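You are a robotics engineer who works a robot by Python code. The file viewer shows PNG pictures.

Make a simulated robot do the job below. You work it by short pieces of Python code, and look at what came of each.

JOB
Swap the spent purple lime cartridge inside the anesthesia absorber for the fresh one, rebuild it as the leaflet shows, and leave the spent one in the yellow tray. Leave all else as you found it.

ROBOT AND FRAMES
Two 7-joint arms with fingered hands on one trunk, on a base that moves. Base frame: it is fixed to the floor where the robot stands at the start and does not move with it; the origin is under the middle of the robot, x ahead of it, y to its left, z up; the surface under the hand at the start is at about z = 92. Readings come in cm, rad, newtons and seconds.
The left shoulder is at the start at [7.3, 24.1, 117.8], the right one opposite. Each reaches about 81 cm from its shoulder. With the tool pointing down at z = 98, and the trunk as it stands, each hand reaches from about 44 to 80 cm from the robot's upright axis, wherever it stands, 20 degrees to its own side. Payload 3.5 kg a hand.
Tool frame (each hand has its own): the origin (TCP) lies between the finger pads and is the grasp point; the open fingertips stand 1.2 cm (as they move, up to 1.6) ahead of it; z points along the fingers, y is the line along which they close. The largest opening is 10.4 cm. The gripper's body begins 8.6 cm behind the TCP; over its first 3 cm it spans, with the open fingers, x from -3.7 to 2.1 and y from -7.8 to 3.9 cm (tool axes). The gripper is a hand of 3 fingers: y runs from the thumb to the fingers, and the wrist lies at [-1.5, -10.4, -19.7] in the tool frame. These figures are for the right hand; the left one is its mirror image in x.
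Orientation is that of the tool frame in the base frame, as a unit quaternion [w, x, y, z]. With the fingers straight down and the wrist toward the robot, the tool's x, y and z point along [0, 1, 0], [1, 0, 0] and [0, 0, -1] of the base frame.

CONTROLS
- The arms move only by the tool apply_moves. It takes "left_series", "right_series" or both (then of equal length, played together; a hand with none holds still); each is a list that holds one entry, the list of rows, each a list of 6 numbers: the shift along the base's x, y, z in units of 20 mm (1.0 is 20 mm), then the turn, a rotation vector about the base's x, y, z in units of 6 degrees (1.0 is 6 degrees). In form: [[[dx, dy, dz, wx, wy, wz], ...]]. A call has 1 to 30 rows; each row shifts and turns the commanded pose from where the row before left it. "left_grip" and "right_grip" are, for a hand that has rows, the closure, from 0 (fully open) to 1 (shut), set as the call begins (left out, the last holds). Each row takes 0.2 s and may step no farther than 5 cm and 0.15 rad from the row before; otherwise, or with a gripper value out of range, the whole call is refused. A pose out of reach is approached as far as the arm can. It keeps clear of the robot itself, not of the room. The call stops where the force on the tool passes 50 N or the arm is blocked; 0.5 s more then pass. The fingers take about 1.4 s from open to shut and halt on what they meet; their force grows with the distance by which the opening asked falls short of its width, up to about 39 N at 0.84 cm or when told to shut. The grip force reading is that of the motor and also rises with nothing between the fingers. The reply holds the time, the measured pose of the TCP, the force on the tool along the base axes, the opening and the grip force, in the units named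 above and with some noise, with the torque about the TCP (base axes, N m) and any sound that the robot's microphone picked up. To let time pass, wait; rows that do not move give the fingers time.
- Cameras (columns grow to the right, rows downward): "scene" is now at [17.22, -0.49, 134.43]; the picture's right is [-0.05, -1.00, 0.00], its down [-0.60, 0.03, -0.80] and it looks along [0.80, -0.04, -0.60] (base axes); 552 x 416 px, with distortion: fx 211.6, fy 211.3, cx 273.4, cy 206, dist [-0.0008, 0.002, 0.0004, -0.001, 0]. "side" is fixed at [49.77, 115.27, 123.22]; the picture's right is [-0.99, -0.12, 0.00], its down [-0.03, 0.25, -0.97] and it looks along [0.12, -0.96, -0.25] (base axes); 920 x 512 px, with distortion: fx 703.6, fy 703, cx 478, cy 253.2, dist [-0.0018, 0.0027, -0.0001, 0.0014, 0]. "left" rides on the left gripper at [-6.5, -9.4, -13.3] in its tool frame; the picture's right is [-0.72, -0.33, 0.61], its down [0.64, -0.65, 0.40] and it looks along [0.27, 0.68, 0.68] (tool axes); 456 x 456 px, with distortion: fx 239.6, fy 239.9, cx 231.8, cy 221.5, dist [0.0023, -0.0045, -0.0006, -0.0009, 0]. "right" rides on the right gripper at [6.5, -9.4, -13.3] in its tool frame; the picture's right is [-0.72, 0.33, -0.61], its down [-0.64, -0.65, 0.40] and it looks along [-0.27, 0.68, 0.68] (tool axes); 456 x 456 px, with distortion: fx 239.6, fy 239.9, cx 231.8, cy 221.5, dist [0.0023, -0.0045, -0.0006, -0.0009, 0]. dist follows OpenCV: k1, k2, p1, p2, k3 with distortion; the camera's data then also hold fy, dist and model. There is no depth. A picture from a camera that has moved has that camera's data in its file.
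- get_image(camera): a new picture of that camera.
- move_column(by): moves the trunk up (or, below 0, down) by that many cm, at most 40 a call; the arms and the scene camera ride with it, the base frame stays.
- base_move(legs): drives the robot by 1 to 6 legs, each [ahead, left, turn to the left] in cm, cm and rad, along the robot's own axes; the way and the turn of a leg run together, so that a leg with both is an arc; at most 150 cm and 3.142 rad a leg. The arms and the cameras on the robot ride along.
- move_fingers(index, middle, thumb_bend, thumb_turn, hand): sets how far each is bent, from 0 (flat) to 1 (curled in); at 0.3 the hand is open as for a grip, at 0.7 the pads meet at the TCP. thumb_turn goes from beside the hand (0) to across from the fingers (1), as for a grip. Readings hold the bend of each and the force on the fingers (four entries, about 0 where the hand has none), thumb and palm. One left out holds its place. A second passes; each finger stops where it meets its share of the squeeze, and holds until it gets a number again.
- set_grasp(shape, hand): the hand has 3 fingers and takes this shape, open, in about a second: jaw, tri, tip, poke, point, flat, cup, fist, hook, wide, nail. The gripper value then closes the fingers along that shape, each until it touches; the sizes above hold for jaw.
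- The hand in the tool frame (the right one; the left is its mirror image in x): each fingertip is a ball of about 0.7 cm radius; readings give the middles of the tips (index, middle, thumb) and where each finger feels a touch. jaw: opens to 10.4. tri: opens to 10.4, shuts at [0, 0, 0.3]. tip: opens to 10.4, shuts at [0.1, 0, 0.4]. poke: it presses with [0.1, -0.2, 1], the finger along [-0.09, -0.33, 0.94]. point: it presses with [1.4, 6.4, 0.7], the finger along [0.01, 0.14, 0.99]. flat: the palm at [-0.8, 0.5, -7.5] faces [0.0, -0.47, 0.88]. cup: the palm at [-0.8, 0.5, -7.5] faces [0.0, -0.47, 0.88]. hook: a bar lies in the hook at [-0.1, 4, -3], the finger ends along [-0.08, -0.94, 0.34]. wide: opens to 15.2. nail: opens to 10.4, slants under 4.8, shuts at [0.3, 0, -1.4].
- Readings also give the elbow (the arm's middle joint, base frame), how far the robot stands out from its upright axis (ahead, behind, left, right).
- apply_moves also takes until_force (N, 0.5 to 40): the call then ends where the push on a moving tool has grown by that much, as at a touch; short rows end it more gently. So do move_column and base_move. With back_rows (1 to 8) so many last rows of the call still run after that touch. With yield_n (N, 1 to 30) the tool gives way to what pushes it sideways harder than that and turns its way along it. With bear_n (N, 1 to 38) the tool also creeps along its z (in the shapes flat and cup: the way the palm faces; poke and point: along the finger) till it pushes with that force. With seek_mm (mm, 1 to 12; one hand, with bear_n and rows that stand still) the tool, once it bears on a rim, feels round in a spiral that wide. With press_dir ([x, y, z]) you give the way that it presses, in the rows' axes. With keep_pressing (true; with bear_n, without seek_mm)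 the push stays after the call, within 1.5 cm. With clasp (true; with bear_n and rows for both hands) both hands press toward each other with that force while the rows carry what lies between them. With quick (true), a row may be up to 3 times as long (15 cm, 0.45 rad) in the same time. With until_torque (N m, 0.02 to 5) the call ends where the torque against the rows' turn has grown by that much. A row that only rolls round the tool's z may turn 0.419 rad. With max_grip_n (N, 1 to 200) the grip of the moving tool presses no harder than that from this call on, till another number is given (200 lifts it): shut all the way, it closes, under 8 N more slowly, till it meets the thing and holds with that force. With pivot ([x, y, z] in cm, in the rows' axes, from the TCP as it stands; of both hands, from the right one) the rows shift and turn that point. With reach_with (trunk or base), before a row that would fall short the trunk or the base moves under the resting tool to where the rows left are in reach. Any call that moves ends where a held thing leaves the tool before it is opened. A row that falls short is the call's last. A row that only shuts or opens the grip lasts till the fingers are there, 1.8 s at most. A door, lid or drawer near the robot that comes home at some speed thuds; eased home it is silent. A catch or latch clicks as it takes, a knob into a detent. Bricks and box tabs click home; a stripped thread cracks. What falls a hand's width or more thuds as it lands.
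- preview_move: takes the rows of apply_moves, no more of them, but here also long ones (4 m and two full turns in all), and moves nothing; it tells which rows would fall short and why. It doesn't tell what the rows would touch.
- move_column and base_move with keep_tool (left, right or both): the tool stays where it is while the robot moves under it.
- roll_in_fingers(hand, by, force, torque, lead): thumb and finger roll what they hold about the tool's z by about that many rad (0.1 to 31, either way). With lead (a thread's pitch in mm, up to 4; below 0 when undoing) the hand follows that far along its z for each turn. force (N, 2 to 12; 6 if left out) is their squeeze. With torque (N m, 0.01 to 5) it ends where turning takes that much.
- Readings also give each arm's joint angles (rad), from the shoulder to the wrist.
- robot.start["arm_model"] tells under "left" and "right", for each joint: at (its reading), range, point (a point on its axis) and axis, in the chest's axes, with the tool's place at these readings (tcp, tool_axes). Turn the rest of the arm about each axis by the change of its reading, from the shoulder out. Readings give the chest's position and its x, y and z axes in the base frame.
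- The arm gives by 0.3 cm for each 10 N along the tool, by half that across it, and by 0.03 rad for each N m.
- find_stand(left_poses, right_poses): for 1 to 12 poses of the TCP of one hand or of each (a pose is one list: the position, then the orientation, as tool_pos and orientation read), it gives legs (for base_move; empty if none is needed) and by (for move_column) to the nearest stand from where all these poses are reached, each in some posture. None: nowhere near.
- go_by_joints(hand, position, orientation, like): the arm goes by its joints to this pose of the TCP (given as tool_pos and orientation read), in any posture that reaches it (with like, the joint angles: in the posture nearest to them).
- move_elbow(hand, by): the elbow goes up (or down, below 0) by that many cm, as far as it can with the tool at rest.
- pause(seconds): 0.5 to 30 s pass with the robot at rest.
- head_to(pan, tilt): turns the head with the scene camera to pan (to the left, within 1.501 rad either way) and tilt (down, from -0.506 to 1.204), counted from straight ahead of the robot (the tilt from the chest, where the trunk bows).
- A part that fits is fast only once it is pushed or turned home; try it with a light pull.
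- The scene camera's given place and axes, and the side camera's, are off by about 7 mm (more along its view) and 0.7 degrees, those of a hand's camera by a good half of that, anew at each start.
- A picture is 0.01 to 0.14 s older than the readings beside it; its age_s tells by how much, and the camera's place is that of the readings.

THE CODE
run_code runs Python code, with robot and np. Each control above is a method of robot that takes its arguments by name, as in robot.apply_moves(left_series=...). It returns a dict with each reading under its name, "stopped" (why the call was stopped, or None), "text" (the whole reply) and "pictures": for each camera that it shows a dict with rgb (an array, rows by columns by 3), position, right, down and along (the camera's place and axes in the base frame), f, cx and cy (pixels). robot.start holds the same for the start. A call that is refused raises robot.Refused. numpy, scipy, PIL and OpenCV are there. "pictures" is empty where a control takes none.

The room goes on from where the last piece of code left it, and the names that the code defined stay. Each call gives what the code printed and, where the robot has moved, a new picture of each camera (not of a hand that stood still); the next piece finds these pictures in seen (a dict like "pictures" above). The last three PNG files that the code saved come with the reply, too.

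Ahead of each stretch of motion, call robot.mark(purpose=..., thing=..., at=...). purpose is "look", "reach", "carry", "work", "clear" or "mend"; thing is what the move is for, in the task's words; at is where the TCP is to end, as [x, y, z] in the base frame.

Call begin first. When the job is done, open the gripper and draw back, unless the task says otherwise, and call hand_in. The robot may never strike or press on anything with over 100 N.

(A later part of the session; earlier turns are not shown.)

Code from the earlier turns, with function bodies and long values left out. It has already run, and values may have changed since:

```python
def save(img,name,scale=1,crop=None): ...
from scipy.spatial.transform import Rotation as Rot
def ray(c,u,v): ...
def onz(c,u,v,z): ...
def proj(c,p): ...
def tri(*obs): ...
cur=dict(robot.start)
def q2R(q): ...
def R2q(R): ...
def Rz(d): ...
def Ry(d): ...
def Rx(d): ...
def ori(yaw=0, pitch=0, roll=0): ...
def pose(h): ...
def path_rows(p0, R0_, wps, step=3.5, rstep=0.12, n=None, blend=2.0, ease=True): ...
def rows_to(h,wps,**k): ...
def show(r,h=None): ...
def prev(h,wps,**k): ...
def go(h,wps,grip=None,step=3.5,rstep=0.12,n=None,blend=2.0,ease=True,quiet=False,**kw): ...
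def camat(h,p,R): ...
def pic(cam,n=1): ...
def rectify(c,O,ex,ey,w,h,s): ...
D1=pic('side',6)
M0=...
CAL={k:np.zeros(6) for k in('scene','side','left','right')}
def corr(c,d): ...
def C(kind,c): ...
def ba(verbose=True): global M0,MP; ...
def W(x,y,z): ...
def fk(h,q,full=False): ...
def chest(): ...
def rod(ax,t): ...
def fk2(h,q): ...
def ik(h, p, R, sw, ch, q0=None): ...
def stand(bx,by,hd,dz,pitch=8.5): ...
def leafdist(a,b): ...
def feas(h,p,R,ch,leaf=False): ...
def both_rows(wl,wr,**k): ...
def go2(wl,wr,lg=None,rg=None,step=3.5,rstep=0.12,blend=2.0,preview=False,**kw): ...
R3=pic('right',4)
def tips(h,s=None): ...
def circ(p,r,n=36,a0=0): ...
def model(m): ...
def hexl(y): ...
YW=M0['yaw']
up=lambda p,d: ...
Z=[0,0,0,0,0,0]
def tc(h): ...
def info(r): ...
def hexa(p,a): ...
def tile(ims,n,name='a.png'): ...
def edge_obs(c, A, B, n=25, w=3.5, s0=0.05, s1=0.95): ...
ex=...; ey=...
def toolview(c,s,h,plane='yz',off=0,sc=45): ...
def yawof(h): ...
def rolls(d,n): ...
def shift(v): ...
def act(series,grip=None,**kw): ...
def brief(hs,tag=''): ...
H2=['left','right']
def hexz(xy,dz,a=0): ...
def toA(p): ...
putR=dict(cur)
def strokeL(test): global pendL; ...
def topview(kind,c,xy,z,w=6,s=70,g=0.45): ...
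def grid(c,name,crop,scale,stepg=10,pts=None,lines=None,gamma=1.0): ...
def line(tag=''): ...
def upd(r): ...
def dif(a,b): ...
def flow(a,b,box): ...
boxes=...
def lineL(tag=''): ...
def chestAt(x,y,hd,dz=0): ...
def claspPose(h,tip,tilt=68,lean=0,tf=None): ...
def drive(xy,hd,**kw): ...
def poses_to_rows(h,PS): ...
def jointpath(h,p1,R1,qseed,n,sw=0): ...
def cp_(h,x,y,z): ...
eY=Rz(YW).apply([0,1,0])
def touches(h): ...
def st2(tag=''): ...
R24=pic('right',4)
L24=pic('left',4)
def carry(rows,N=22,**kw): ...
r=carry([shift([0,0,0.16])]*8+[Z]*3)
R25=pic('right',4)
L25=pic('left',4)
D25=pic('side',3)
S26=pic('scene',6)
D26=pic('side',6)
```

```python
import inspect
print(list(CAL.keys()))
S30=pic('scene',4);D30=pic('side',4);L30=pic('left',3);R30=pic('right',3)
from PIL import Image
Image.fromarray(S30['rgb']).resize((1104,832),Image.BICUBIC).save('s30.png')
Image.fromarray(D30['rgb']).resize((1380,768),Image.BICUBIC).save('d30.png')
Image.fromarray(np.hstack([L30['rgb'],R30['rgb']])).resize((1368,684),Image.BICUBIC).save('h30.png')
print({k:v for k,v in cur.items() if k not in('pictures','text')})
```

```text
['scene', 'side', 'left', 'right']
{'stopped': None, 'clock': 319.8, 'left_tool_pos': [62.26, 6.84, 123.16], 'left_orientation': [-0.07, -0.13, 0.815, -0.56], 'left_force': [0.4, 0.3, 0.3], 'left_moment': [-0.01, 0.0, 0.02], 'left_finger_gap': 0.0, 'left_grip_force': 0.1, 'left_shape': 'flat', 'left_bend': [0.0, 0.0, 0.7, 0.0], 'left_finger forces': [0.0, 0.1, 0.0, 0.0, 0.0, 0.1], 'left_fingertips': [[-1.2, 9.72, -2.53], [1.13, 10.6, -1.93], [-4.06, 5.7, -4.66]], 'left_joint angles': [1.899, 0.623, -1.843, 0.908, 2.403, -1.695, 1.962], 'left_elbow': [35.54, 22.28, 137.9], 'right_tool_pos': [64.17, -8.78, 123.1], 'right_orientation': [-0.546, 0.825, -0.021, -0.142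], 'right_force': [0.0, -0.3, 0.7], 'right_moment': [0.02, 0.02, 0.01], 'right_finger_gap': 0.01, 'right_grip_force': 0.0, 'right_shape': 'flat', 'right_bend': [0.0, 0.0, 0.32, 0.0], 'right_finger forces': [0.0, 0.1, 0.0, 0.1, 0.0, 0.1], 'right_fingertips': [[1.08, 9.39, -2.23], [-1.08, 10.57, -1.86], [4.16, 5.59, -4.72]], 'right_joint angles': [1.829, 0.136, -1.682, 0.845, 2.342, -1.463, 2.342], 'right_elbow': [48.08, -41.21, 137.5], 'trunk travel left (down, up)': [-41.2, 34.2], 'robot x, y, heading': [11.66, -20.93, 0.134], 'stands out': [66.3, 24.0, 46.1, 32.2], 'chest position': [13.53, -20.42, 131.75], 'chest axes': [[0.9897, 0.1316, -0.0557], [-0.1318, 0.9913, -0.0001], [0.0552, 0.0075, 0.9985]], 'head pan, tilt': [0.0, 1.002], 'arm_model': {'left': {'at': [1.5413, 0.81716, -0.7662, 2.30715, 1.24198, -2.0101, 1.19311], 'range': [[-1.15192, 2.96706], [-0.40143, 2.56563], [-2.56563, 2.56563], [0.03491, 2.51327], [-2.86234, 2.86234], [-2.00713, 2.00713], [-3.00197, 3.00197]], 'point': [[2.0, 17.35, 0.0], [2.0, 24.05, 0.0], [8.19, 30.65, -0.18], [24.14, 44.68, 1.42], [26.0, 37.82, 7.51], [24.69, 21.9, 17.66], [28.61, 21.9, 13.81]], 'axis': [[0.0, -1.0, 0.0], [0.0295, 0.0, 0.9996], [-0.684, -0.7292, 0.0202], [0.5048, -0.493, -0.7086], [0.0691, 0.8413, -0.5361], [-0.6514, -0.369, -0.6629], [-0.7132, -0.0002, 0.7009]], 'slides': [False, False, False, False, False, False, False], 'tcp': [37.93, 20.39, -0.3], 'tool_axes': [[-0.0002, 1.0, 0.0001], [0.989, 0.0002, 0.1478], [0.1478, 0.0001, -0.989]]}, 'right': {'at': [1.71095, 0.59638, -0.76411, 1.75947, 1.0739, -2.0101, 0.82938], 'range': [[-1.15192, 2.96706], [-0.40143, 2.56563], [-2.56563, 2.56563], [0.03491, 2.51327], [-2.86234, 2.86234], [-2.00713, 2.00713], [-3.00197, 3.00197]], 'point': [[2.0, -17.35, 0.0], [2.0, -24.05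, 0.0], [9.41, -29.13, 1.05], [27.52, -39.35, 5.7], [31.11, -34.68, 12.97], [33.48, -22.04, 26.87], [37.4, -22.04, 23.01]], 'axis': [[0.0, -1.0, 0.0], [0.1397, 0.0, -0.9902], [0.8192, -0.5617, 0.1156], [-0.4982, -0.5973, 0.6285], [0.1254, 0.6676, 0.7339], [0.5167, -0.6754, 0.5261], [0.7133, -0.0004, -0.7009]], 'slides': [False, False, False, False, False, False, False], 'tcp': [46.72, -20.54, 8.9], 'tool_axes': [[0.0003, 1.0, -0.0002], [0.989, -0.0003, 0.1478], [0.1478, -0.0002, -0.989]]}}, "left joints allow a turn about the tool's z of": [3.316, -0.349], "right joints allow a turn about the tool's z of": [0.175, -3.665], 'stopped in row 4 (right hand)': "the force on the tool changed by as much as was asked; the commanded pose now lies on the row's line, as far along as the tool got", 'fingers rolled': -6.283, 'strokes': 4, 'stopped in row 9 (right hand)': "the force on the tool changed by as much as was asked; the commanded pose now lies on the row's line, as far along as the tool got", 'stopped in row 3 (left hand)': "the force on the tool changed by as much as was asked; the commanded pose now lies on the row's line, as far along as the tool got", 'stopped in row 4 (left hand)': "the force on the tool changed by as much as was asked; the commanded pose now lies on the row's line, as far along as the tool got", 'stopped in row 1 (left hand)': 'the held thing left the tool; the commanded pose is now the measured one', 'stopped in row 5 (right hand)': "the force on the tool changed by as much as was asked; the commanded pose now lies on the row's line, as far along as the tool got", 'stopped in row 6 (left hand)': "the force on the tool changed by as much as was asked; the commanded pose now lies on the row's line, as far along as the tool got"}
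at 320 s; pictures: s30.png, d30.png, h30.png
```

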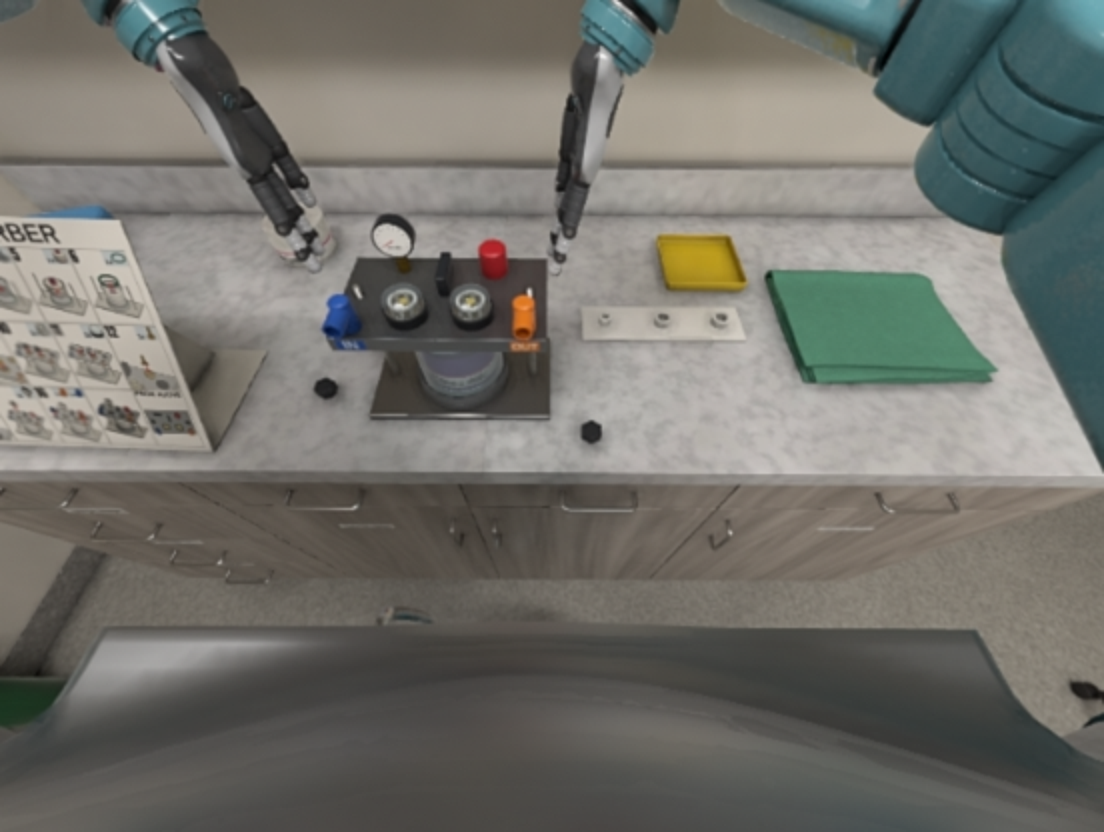

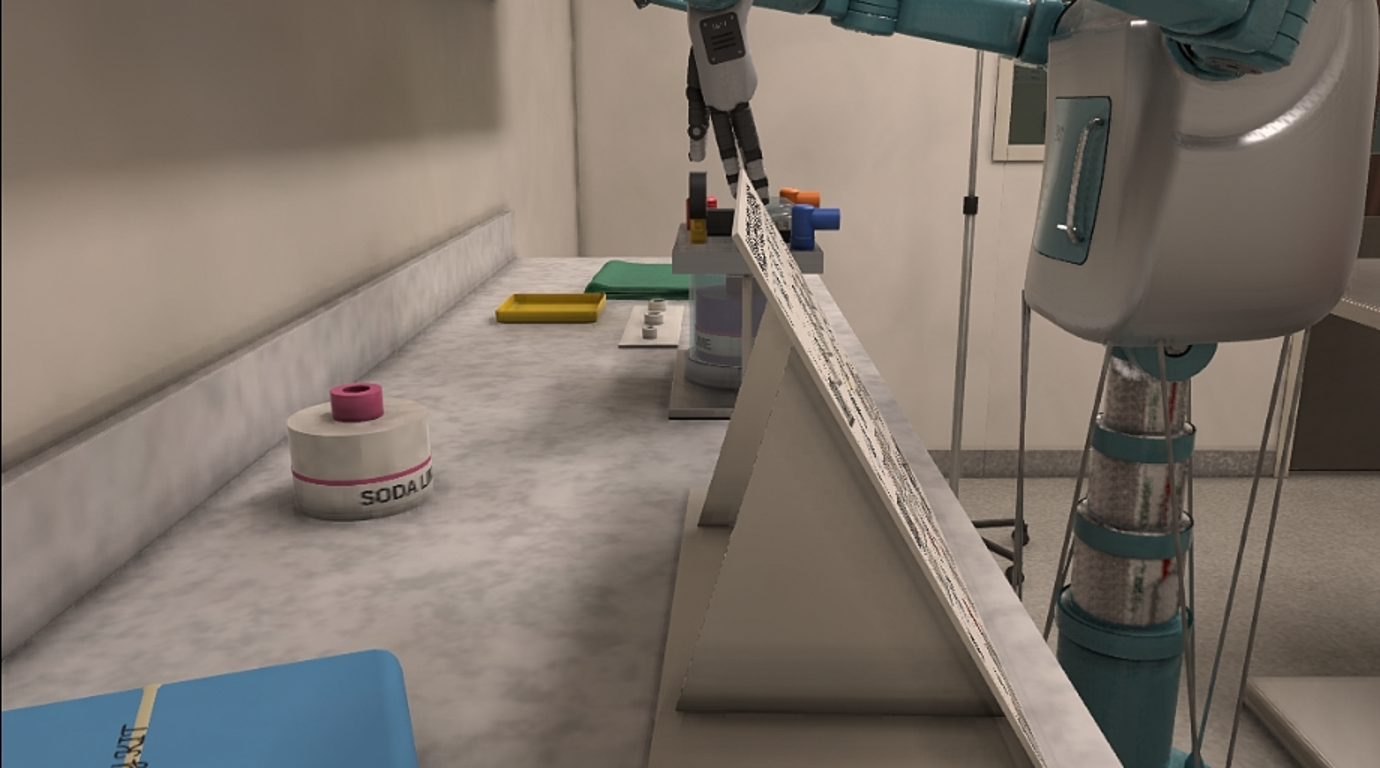

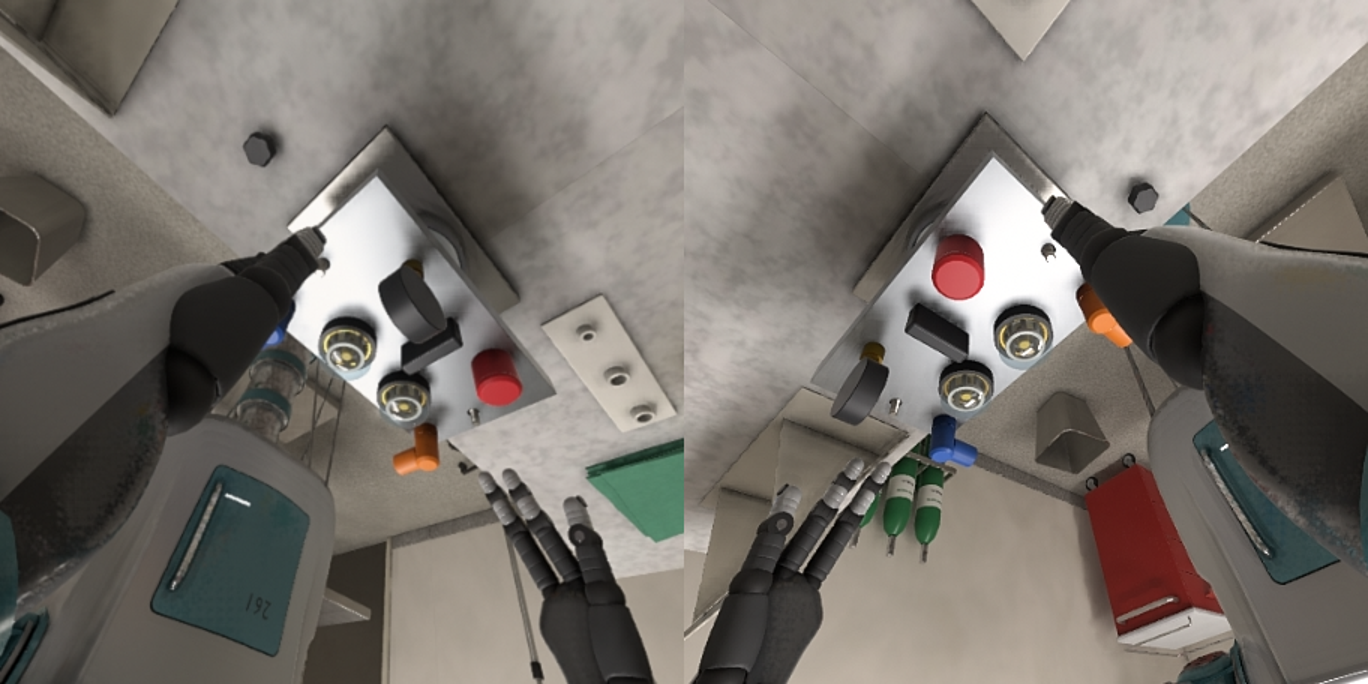

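```python
cS=C('scene',S30);cD=C('side',D30);cL=C('left',L30)
grid(cS,'s30.png',(360,115,520,215),8,10,gamma=0.8)
grid(cD,'d30.png',(370,160,490,240),11,10,gamma=0.7)
grid(cL,'h30.png',(376,270,456,380),9,10,gamma=0.8)
```

```text
at 320 s; pictures: s30.png, d30.png, h30.png
```

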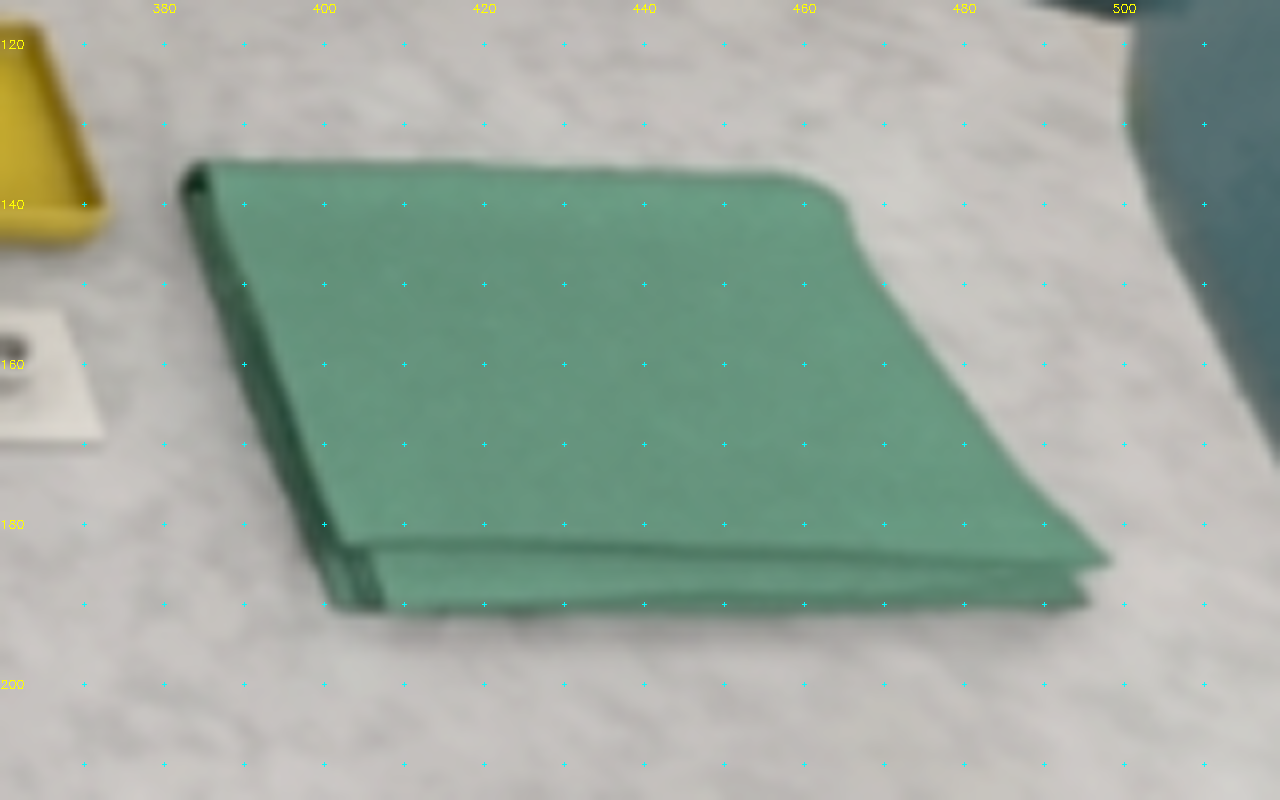

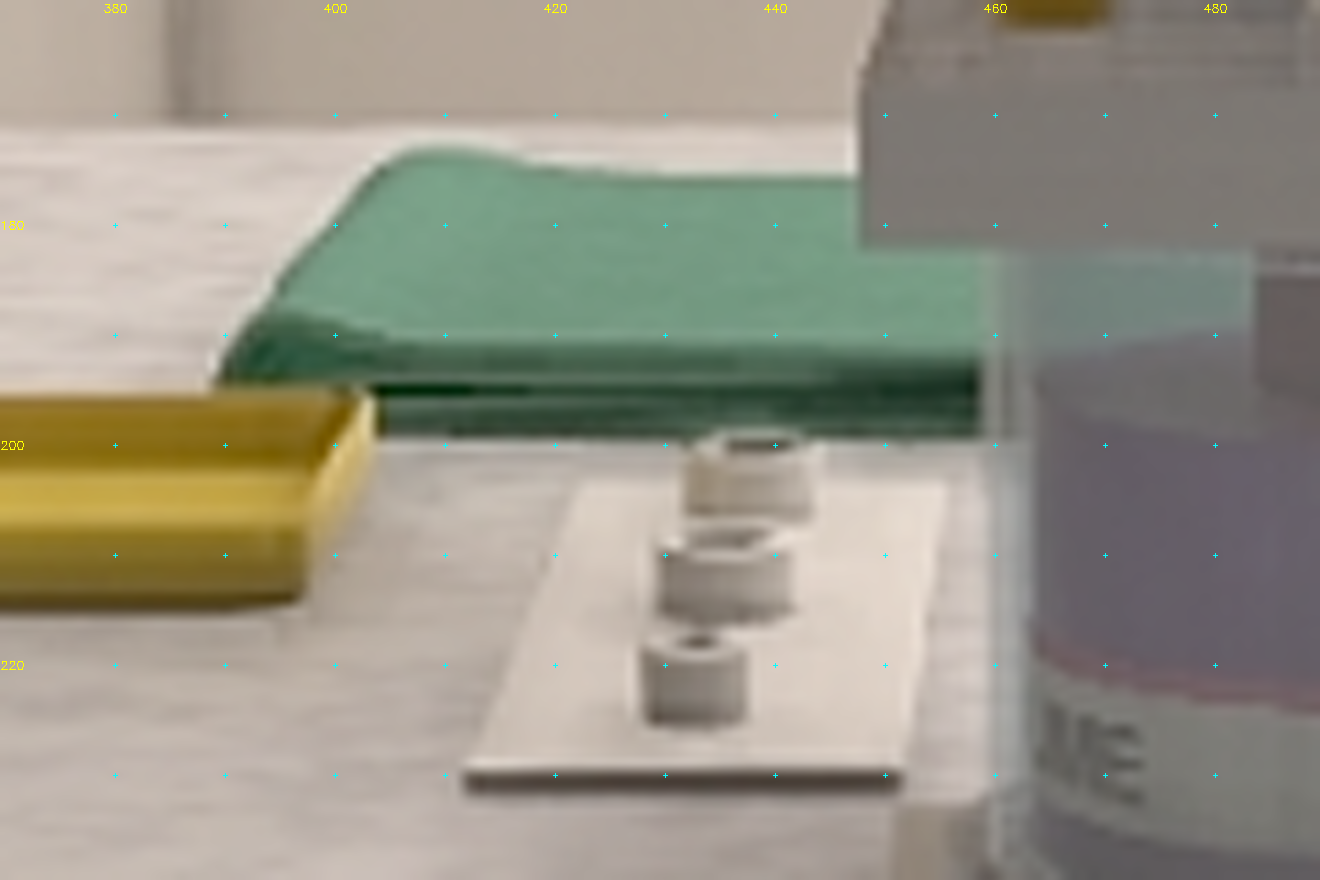

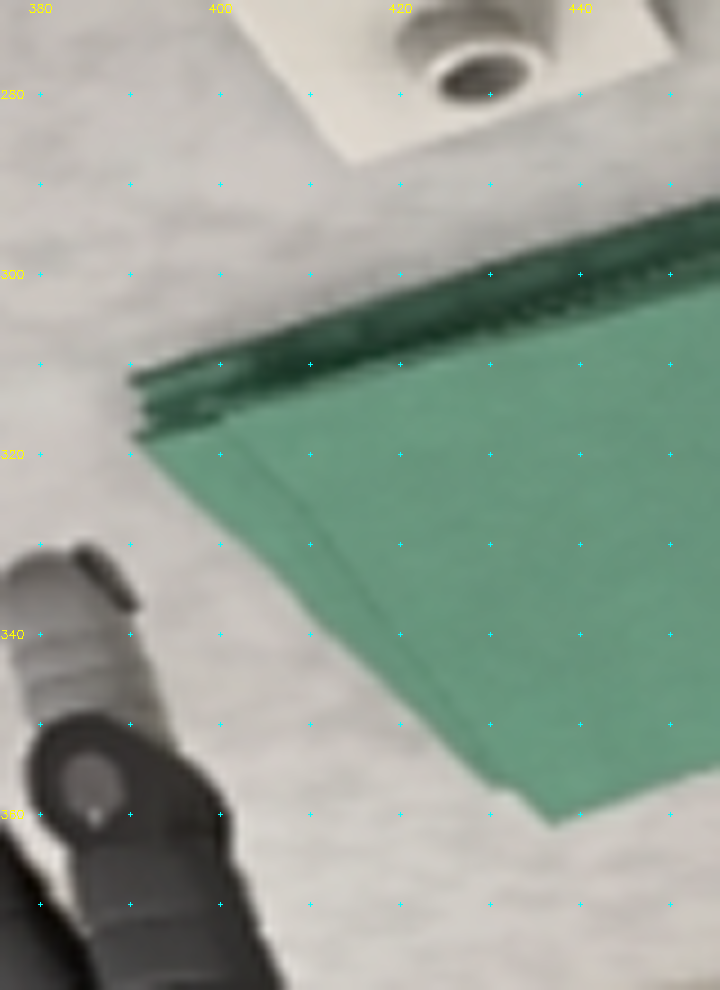

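```python
for n,a,b in [('bottom corner',(401,190.8),(390,312)),('2nd layer',(407.5,190.6),(390,318.3)),('top layer',(402.3,182.6),(400.5,316)),('top right',(498.5,184.7),(437,361.2)),('low right',(496,190),(430,356.8))]:
    p,e=tri((cS,*a),(cL,*b));print(n,toA(p),e)
for uv in[(410,191),(450,191),(496,190.3)]: print(uv,toA(onz(cS,*uv,92.4)),toA(onz(cS,*uv,93.3)))
for uv in[(402.3,182.6),(430,182.3),(460,183.3),(498.5,184.7),(385,135),(462,138)]: print(uv,toA(onz(cS,*uv,94.3)))
for v in(199,191,191.7): 
    o,d=ray(cD,450,v);oa=toA(o);da=Rz(-YW).apply(d);t=(-53.5-oa[1])/da[1];print(v,oa+t*da)
print('nuts',toA(onz(cS,296,215,94.8)),toA(onz(cS,162.5,193.5,94.8)))
print(putR if not isinstance(putR,dict) else {k:putR[k] for k in('right_tool_pos','right_orientation','right_finger_gap','right_fingertips')})
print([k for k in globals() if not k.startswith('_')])
```

```text
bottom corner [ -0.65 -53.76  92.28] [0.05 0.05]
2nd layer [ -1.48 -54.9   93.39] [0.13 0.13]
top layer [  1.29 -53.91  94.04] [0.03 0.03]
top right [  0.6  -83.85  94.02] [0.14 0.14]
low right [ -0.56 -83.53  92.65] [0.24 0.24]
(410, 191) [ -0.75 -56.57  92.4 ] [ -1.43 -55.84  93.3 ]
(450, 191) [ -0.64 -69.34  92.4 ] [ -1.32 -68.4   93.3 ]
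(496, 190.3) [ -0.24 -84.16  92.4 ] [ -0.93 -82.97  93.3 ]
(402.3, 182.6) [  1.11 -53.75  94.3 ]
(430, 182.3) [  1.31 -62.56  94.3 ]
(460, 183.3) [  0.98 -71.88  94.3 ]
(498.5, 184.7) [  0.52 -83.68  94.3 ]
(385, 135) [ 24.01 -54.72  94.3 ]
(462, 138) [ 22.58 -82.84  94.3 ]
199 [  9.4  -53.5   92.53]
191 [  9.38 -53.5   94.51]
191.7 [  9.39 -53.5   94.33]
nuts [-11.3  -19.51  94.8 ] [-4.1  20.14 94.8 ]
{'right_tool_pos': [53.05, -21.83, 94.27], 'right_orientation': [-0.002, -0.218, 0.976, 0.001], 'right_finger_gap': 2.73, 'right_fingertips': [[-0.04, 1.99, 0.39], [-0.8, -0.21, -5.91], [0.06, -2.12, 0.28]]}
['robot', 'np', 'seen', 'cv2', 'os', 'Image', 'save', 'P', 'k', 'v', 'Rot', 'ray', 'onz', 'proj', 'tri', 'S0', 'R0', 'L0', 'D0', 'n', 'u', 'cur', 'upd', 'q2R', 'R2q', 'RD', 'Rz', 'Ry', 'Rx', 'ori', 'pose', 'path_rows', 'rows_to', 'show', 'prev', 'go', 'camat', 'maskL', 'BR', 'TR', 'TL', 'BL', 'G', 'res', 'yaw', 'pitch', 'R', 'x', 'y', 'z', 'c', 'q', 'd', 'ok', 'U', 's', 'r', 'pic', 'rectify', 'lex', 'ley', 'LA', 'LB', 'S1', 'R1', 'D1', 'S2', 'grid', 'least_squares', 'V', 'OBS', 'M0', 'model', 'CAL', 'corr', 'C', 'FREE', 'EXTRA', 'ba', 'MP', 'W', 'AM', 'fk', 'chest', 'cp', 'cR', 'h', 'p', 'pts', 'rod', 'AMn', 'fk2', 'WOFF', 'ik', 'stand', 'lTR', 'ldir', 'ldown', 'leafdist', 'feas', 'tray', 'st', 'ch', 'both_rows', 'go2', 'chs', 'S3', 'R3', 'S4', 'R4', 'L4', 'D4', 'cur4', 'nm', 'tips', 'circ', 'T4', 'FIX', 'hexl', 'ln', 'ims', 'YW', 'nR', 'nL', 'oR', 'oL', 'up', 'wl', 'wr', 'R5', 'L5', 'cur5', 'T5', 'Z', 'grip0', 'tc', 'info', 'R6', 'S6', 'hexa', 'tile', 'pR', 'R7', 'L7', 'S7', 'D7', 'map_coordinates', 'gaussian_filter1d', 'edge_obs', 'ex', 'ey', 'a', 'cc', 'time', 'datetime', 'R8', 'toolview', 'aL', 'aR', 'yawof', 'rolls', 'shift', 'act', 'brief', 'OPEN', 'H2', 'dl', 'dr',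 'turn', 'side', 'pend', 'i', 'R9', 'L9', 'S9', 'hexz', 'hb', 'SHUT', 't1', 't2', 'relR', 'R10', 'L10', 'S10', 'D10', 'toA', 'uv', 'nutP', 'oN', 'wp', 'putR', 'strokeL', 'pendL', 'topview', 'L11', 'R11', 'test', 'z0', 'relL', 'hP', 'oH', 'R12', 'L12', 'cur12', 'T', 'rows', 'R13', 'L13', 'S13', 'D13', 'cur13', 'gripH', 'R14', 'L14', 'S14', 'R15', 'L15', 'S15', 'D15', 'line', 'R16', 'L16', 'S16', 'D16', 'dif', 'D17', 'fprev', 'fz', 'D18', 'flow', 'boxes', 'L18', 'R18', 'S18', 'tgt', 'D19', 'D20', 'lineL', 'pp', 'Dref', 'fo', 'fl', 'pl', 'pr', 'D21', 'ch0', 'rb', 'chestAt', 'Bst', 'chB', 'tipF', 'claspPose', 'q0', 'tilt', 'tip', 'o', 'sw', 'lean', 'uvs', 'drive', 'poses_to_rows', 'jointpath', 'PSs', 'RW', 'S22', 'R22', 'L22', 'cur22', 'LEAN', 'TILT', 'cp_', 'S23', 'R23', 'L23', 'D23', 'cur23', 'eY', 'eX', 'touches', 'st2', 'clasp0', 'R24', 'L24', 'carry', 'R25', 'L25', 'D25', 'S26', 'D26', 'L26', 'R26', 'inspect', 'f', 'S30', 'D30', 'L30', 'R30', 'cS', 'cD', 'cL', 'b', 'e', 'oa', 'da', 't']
at 320 s; pictures: none, as the robot has not moved
```

```python
def handpts(h,gap=5):
    g=gap/2+0.7;m=1 if h=='right' else -1
    S=[]
    for x in(0.6,-1.1):
        for a,b,r in[((x,g,0.4),(x,g+1.0,-2),0.8),((x,g+1.0,-2),(x,g*0.6+3.0,-5),1.0),((x,g*0.6+3.0,-5),(x*1.4,2.6,-9),1.3)]:
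            for s in(0,.33,.66,1): S.append(list(np.array(a)*(1-s)+np.array(b)*s)+[r])
    for a,b,r in[((0,-g,0.3),(0,-g-1.0,-2.5),0.9),((0,-g-1.0,-2.5),(0.3,-4.5,-8),1.4),((-0.8,-2,-10.5),(-1.5,-10.4,-19.7),3.8)]:
        for s in(0,.25,.5,.75,1): S.append(list(np.array(a)*(1-s)+np.array(b)*s)+[r])
    S.append([6.5,-9.4,-13.3,3.0]);S.append([-1.5,-10.4,-19.7,4.8])
    S=np.array(S);S[:,0]*=m;return S
OB={'head':(-7.42,7.42,-12.91,12.91,107.03,109.14),'elbR':(-9.3,-4.4,-11.5,-9.1,109,113.3),'elbL':(-9.3,-4.4,9.1,11.5,109,113.3),'gauge':(4,5.6,3.3,8.7,109,116.9),'cap':(3,6.2,-7.5,-4.3,109,112.8),'domes':(-6.3,-0.8,-6.7,6.7,109,112.6),
 'rodR':(-.4,.4,-11.1,-10.3,93,110.8),'rodL':(-.4,.4,10.3,11.1,93,110.8),'can':(-6.2,6.2,-6.2,6.2,93,107),'base':(-7.87,7.87,-13.41,13.41,92,93.2),'towel':(-1.5,25,-85,-53.5,92,94.4),'counter':(-16.55,47,-88,100,80,92.3),'shelf':(15,47,-100,100,144.5,200)}
def clear(h,PS,gap=5,skip=(),ob=None):
    S=handpts(h,gap);out={}
    for i,(p,R) in enumerate(PS):
        B=p+R.apply(S[:,:3]);A=toA(B)
        for k,b in (ob or OB).items():
            if k in skip: continue
            lo=np.array(b[0::2]);hi=np.array(b[1::2]);d=(np.linalg.norm(np.maximum(np.maximum(lo-A,A-hi),0),axis=1)-S[:,3])
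            if k not in out or d.min()<out[k][0]: out[k]=(round(float(d.min()),1),i,int(d.argmin()))
        d=np.array([leafdist(x,x) for x in B])-S[:,3]
        if 'leaf' not in out or d.min()<out['leaf'][0]: out['leaf']=(round(float(d.min()),1),i,int(d.argmin()))
    return {k:v for k,v in out.items() if v[0]<6}
def rows2poses(h,rows,start=None):
    p,R=start or pose(h);PS=[]
    for r in rows:
        p=p+2*np.array(r[:3]);R=Rot.from_rotvec(np.radians(6*np.array(r[3:])))*R;PS.append((p,R))
    return PS
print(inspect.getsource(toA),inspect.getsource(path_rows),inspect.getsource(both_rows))
cR_=C('right',R30)
nutR=np.array([53.05,-21.83,94.8])
ims=[topview('right',R30,nutR[:2],94.8,w=8,s=50),topview('scene',S30,nutR[:2],94.8,w=8,s=50)]
nutL=W(-3.4,20.8,94.8)
ims+=[topview('left',L30,nutL[:2],94.8,w=8,s=50),topview('scene',S30,nutL[:2],94.8,w=8,s=50)]
tile(ims,4,'a.png');print(ex,ey)
oN=ori(-5,0)
wp=[(W(-6,-19,118),None),(np.r_[nutR[:2],104],oN),(np.r_[nutR[:2],98.5],oN)]
rows=rows_to('right',wp,step=3.5,rstep=0.14)
print(len(rows),clear('right',rows2poses('right',rows),10))
print(robot.preview_move(right_series=[rows])['text'])
```

```text
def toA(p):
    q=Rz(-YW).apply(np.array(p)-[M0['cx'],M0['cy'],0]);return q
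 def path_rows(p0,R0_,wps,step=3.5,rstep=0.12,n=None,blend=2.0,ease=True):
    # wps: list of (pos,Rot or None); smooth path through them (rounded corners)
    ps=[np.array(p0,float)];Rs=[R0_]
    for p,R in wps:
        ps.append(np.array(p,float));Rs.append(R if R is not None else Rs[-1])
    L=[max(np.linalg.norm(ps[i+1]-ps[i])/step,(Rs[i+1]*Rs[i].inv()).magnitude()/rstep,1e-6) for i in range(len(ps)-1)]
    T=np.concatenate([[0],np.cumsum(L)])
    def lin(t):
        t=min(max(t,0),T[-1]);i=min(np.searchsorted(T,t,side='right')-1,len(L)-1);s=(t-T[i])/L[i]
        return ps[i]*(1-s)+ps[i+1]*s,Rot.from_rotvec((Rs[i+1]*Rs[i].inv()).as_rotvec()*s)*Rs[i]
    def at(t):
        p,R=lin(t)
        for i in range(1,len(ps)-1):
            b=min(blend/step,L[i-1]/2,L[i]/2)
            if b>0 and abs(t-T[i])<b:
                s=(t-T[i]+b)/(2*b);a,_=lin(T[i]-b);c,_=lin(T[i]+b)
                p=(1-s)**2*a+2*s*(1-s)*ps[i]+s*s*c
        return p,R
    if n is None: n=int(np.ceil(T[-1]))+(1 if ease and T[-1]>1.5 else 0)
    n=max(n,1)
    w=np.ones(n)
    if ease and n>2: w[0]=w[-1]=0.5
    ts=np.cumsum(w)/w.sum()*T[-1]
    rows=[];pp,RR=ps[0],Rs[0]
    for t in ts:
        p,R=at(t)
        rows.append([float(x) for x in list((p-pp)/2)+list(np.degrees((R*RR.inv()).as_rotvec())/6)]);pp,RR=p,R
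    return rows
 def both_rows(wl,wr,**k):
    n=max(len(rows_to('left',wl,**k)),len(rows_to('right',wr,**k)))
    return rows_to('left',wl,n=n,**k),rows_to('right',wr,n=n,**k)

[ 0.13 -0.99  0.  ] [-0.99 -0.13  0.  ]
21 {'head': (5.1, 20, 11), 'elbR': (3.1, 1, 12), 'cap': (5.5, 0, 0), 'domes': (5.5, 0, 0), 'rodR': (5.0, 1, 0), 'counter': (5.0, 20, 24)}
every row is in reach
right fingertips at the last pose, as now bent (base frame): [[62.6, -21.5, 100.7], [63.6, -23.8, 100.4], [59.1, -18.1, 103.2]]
at 320 s; pictures: scene, side, a.png
```

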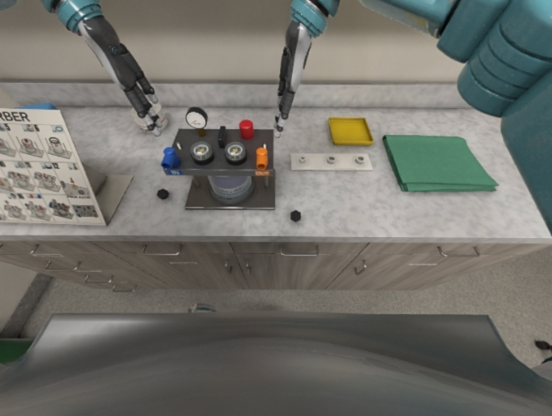

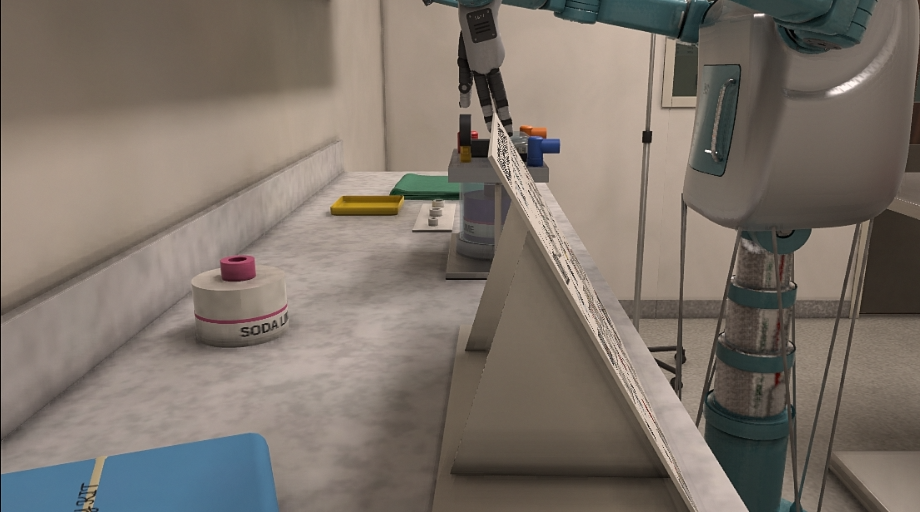

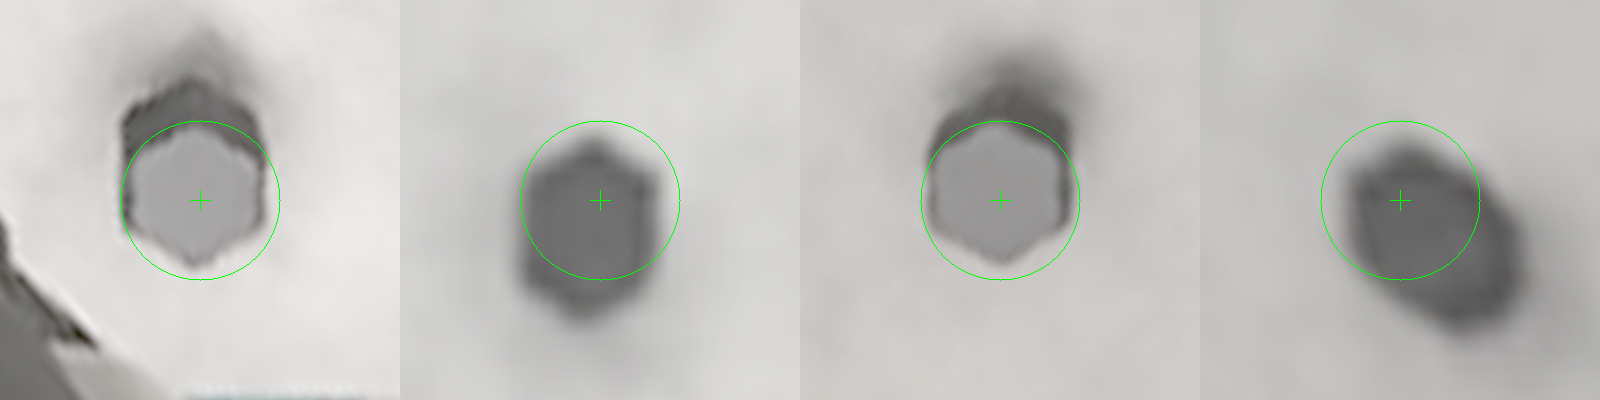

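```python
oN=ori(-22.5,0)
nutR=np.array([53.12,-21.72,94.25])
pg=nutR+oN.apply([0.15,0,0])
wp=[(W(-6.5,-19.5,119),None),(up(pg,10),oN),(pg,oN)]
rows=rows_to('right',wp,step=3.5,rstep=0.14)
print(len(rows),clear('right',rows2poses('right',rows),5.5))
robot.mark(purpose='reach',thing='right black nut (prop for the head)',at=pg.tolist())
upd(robot.set_grasp(shape='jaw',hand='right'))
r=go('right',[(W(-6.5,-19.5,119),None),(up(pg,10),oN),(up(pg,2.5),oN)],grip=0.5,rstep=0.14,max_grip_n=8)
R31=pic('right',2);print(tips('right'))
tile([topview('right',R31,nutR[:2],94.8,w=8,s=57),np.ascontiguousarray(R31['rgb'])],2,'a.png')
```

```text
20 {'head': (4.4, 18, 34), 'elbR': (3.3, 17, 39), 'counter': (0.7, 19, 0)}
right pos [53.21, -21.47, 96.77] z [ 0. -0. -1.] y [ 0.92 -0.38  0.  ] F [1.0, -0.3, 0.4] M [-0.01, 0.01, 0.03] gap 5.19 gf 0.0 ff [0.0, 0.0, 0.0, 0.1, 0.1, 0.0] q [ 1.62  0.18 -2.06  1.93  0.92 -1.6   2.42] elbow [48.96, -43.21, 129.24]
t 325.4 stopped None []
[[ 56.42 -22.19  96.33]
 [ 55.85 -23.77  96.39]
 [ 50.13 -20.13  96.48]]
at 325 s; pictures: scene, right, side, a.png
```

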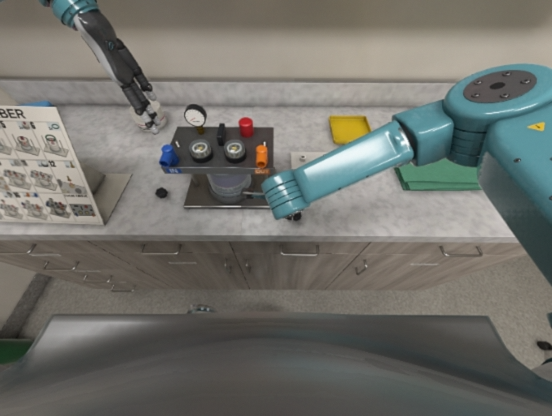

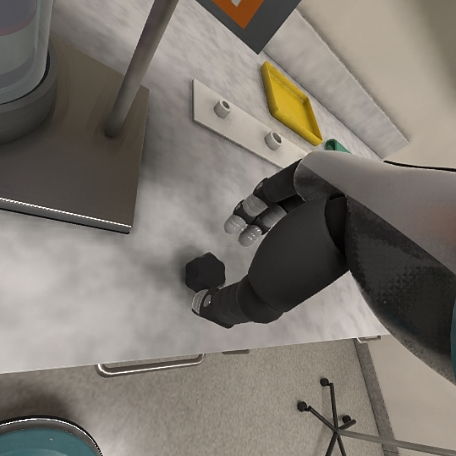

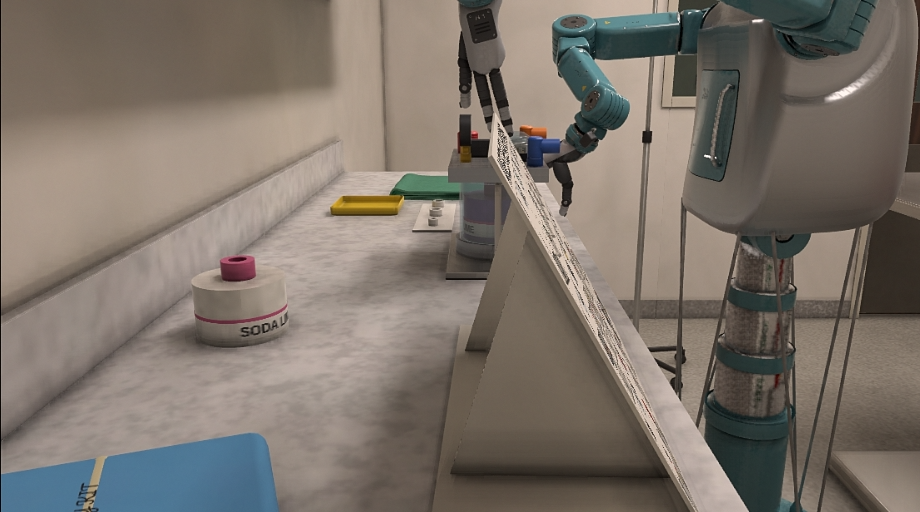

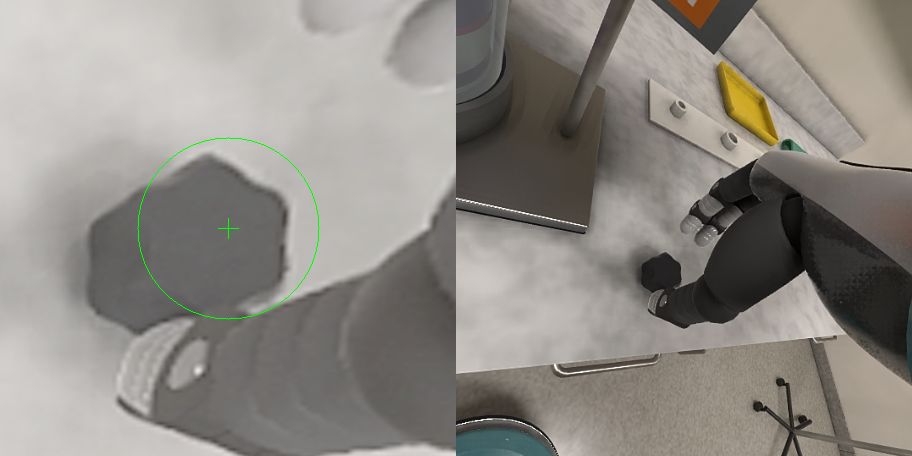

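```python
def tv2p(xy,z,u,v,w,s): return np.r_[xy,z]+ex*(u/s-w/2)+ey*(v/s-w/2)
def tvobs(kind,c,xy,z,u,v,w,s):
    cc=C(kind,c);return (cc,*proj(cc,tv2p(xy,z,u,v,w,s)))
for a,b in[((195,125),(210,154)),((260,160),(286,200))]:
    p,e=tri(tvobs('right',R30,[53.05,-21.83],94.8,*a,8,50),tvobs('right',R31,nutR[:2],94.8,*b,8,57));print(p,toA(p),e)
print(putR['right_force'],M0)
```

```text
[ 54.47 -21.48  94.57] [ -9.43 -19.36  94.57] [0.1 0.1]
[ 53.87 -22.93  94.5 ] [-10.2  -20.72  94.5 ] [0.05 0.05]
[-1.0, 0.4, 0.7] {'cx': np.float64(61.30488138359956), 'cy': np.float64(-1.0631468505441413), 'yaw': np.float64(7.447558814057872), 'ha': np.float64(7.415740235823523), 'hb': np.float64(12.907112346554472), 'hz': np.float64(109.13868169777548), 'uz': np.float64(107.0310885058663), 'pa': np.float64(7.8690716144955815), 'pb': np.float64(13.413937978505734), 'pz': np.float64(93.16859618173586), 'gx': np.float64(4.009098119466211), 'gy': np.float64(6.006448206652785), 'gz': np.float64(114.15979159642704), 'rx': np.float64(4.6044205230470165), 'ry': np.float64(-5.90621657967491), 'rz': np.float64(112.83320784413873), 'ex': np.float64(-5.601667170409084), 'ey': np.float64(10.31211048296597), 'ez': np.float64(113.32236450628385), 'sx': np.float64(-3.5690979978027983), 'sy': np.float64(3.968490187856968), 'sz': np.float64(111.50556292740029), 'hf': np.float64(-0.18312065871160985), 'hbk': np.float64(4.833921309219333), 'haz': np.float64(112.06886401221776), 'ny': np.float64(10.649221408648055), 'nz': np.float64(111.51995871060801)}
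at 325 s; pictures: none, as the robot has not moved
```

```python
nutR=W(-10.95,-19.4,94.2)
pg=nutR+oN.apply([0.2,0,0])
propA=np.array([-9.2,-62.3])
oP=ori(-45,0)
pp=W(*propA,94.2)+oP.apply([0.2,0,0])
wp=[(up(pg,3.5),None),(up(pp,3.5),oP),(up(pp,0.6),oP)]
rows=rows_to('right',wp,step=4,rstep=0.14)
t=robot.preview_move(right_series=[rows])['text'];print(t)
if 'every row' in t:
    go('right',[(pg,oN)],step=1.5,quiet=True,until_force=6);line('down')
    act({'right':[Z]},0.8,max_grip_n=8);line('grip')
    R32=pic('right',1)
```

```text
every row is in reach
right fingertips at the last pose, as now bent (base frame): [[63.3, -65.9, 94.4], [62.1, -67.1, 94.4], [58.1, -61.6, 94.5]]
down 326.9 [53.09, -21.6, 94.31] F  [-0.6, 0.7, -0.5] M [0.01, -0.01, 0.01] gap 5.19 gf 0.0 [0.1, 0.0, 0.1, 0.0, 0.0, 0.0] [[0.56, 3.24, 0.44], [-1.12, 3.31, 0.39], [0.07, -3.36, 0.28]] None 
grip 328.3 [53.08, -21.62, 94.31] F [-0.15, 0.02, -0.06] [-0.3, 0.6, -0.8] M [0.0, 0.02, -0.02] gap 2.59 gf 7.8 [4.3, 2.9, 0.0, 0.0, 6.7, 0.0] [[0.62, 1.87, 0.44], [-1.1, 1.89, 0.45], [0.0, -2.28, 0.21]] [[0.39, 1.4, 0.37], [-0.91, 1.43, 0.38], [-0.05, -1.63, 0.29]]
at 328 s; pictures: scene, right, side
```

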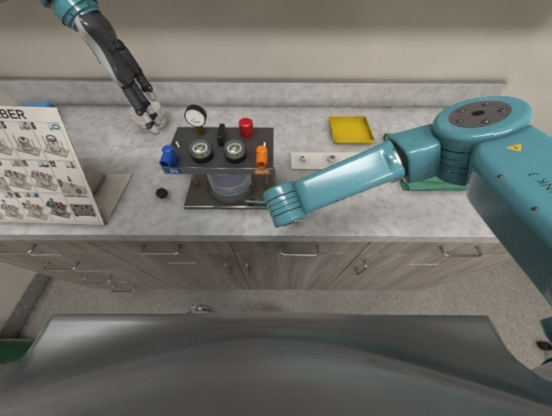

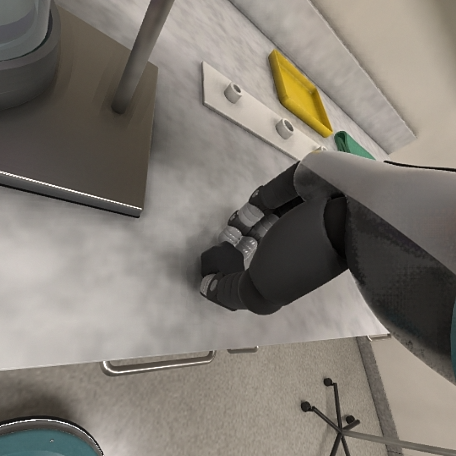

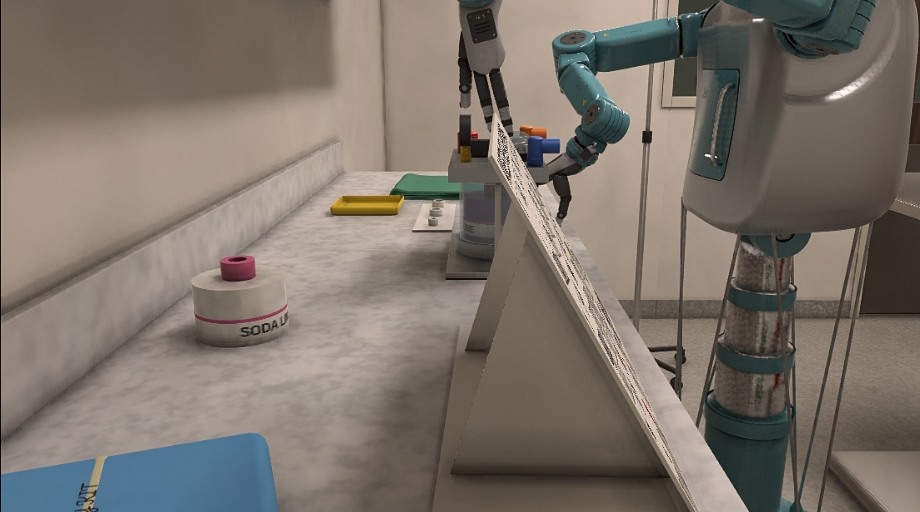

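```python
pp=W(*propA,94.3)+oP.apply([0.25,0,0])
robot.mark(purpose='carry',thing='right black nut (prop for the head)',at=pp.tolist())
p0=pose('right')[0]
r=go('right',[(up(p0,3),None),(up(pp,3),oP),(up(pp,0.5),oP)],step=4,rstep=0.14,quiet=True);line('over')
if cur['stopped'] is None and cur['right_finger_gap']>2:
    act({'right':[shift([0,0,-0.25])]*4},until_force=2.5);line('touch')
    R33=pic('right',2)
```

```text
over 331.6 [60.64, -63.93, 94.58] F  [0.6, 0.9, -0.2] M [-0.01, 0.0, 0.01] gap 2.51 gf 7.7 [4.2, 2.9, 0.1, 0.0, 6.8, 0.1] [[0.51, 1.82, 0.41], [-1.1, 1.89, 0.45], [0.0, -2.28, 0.21]] [[0.43, 1.39, 0.47], [-1.03, 1.37, 0.35], [-0.06, -1.58, 0.32]] 
touch 332.9 [60.65, -64.0, 94.29] F  [-0.4, 0.6, 1.1] M [-0.02, 0.02, 0.01] gap 2.52 gf 8.4 [4.3, 3.2, 0.1, 0.1, 7.0, 0.1] [[0.51, 1.82, 0.41], [-1.1, 1.89, 0.45], [0.0, -2.28, 0.21]] [[0.38, 1.46, 0.41], [-1.02, 1.35, 0.34], [-0.15, -1.57, 0.28]] stopped in row 4 (right hand): the force on the tool changed by as much as was asked; the commanded pose now lies on the row's line, as far along as the tool got
at 333 s; pictures: scene, right, side
```

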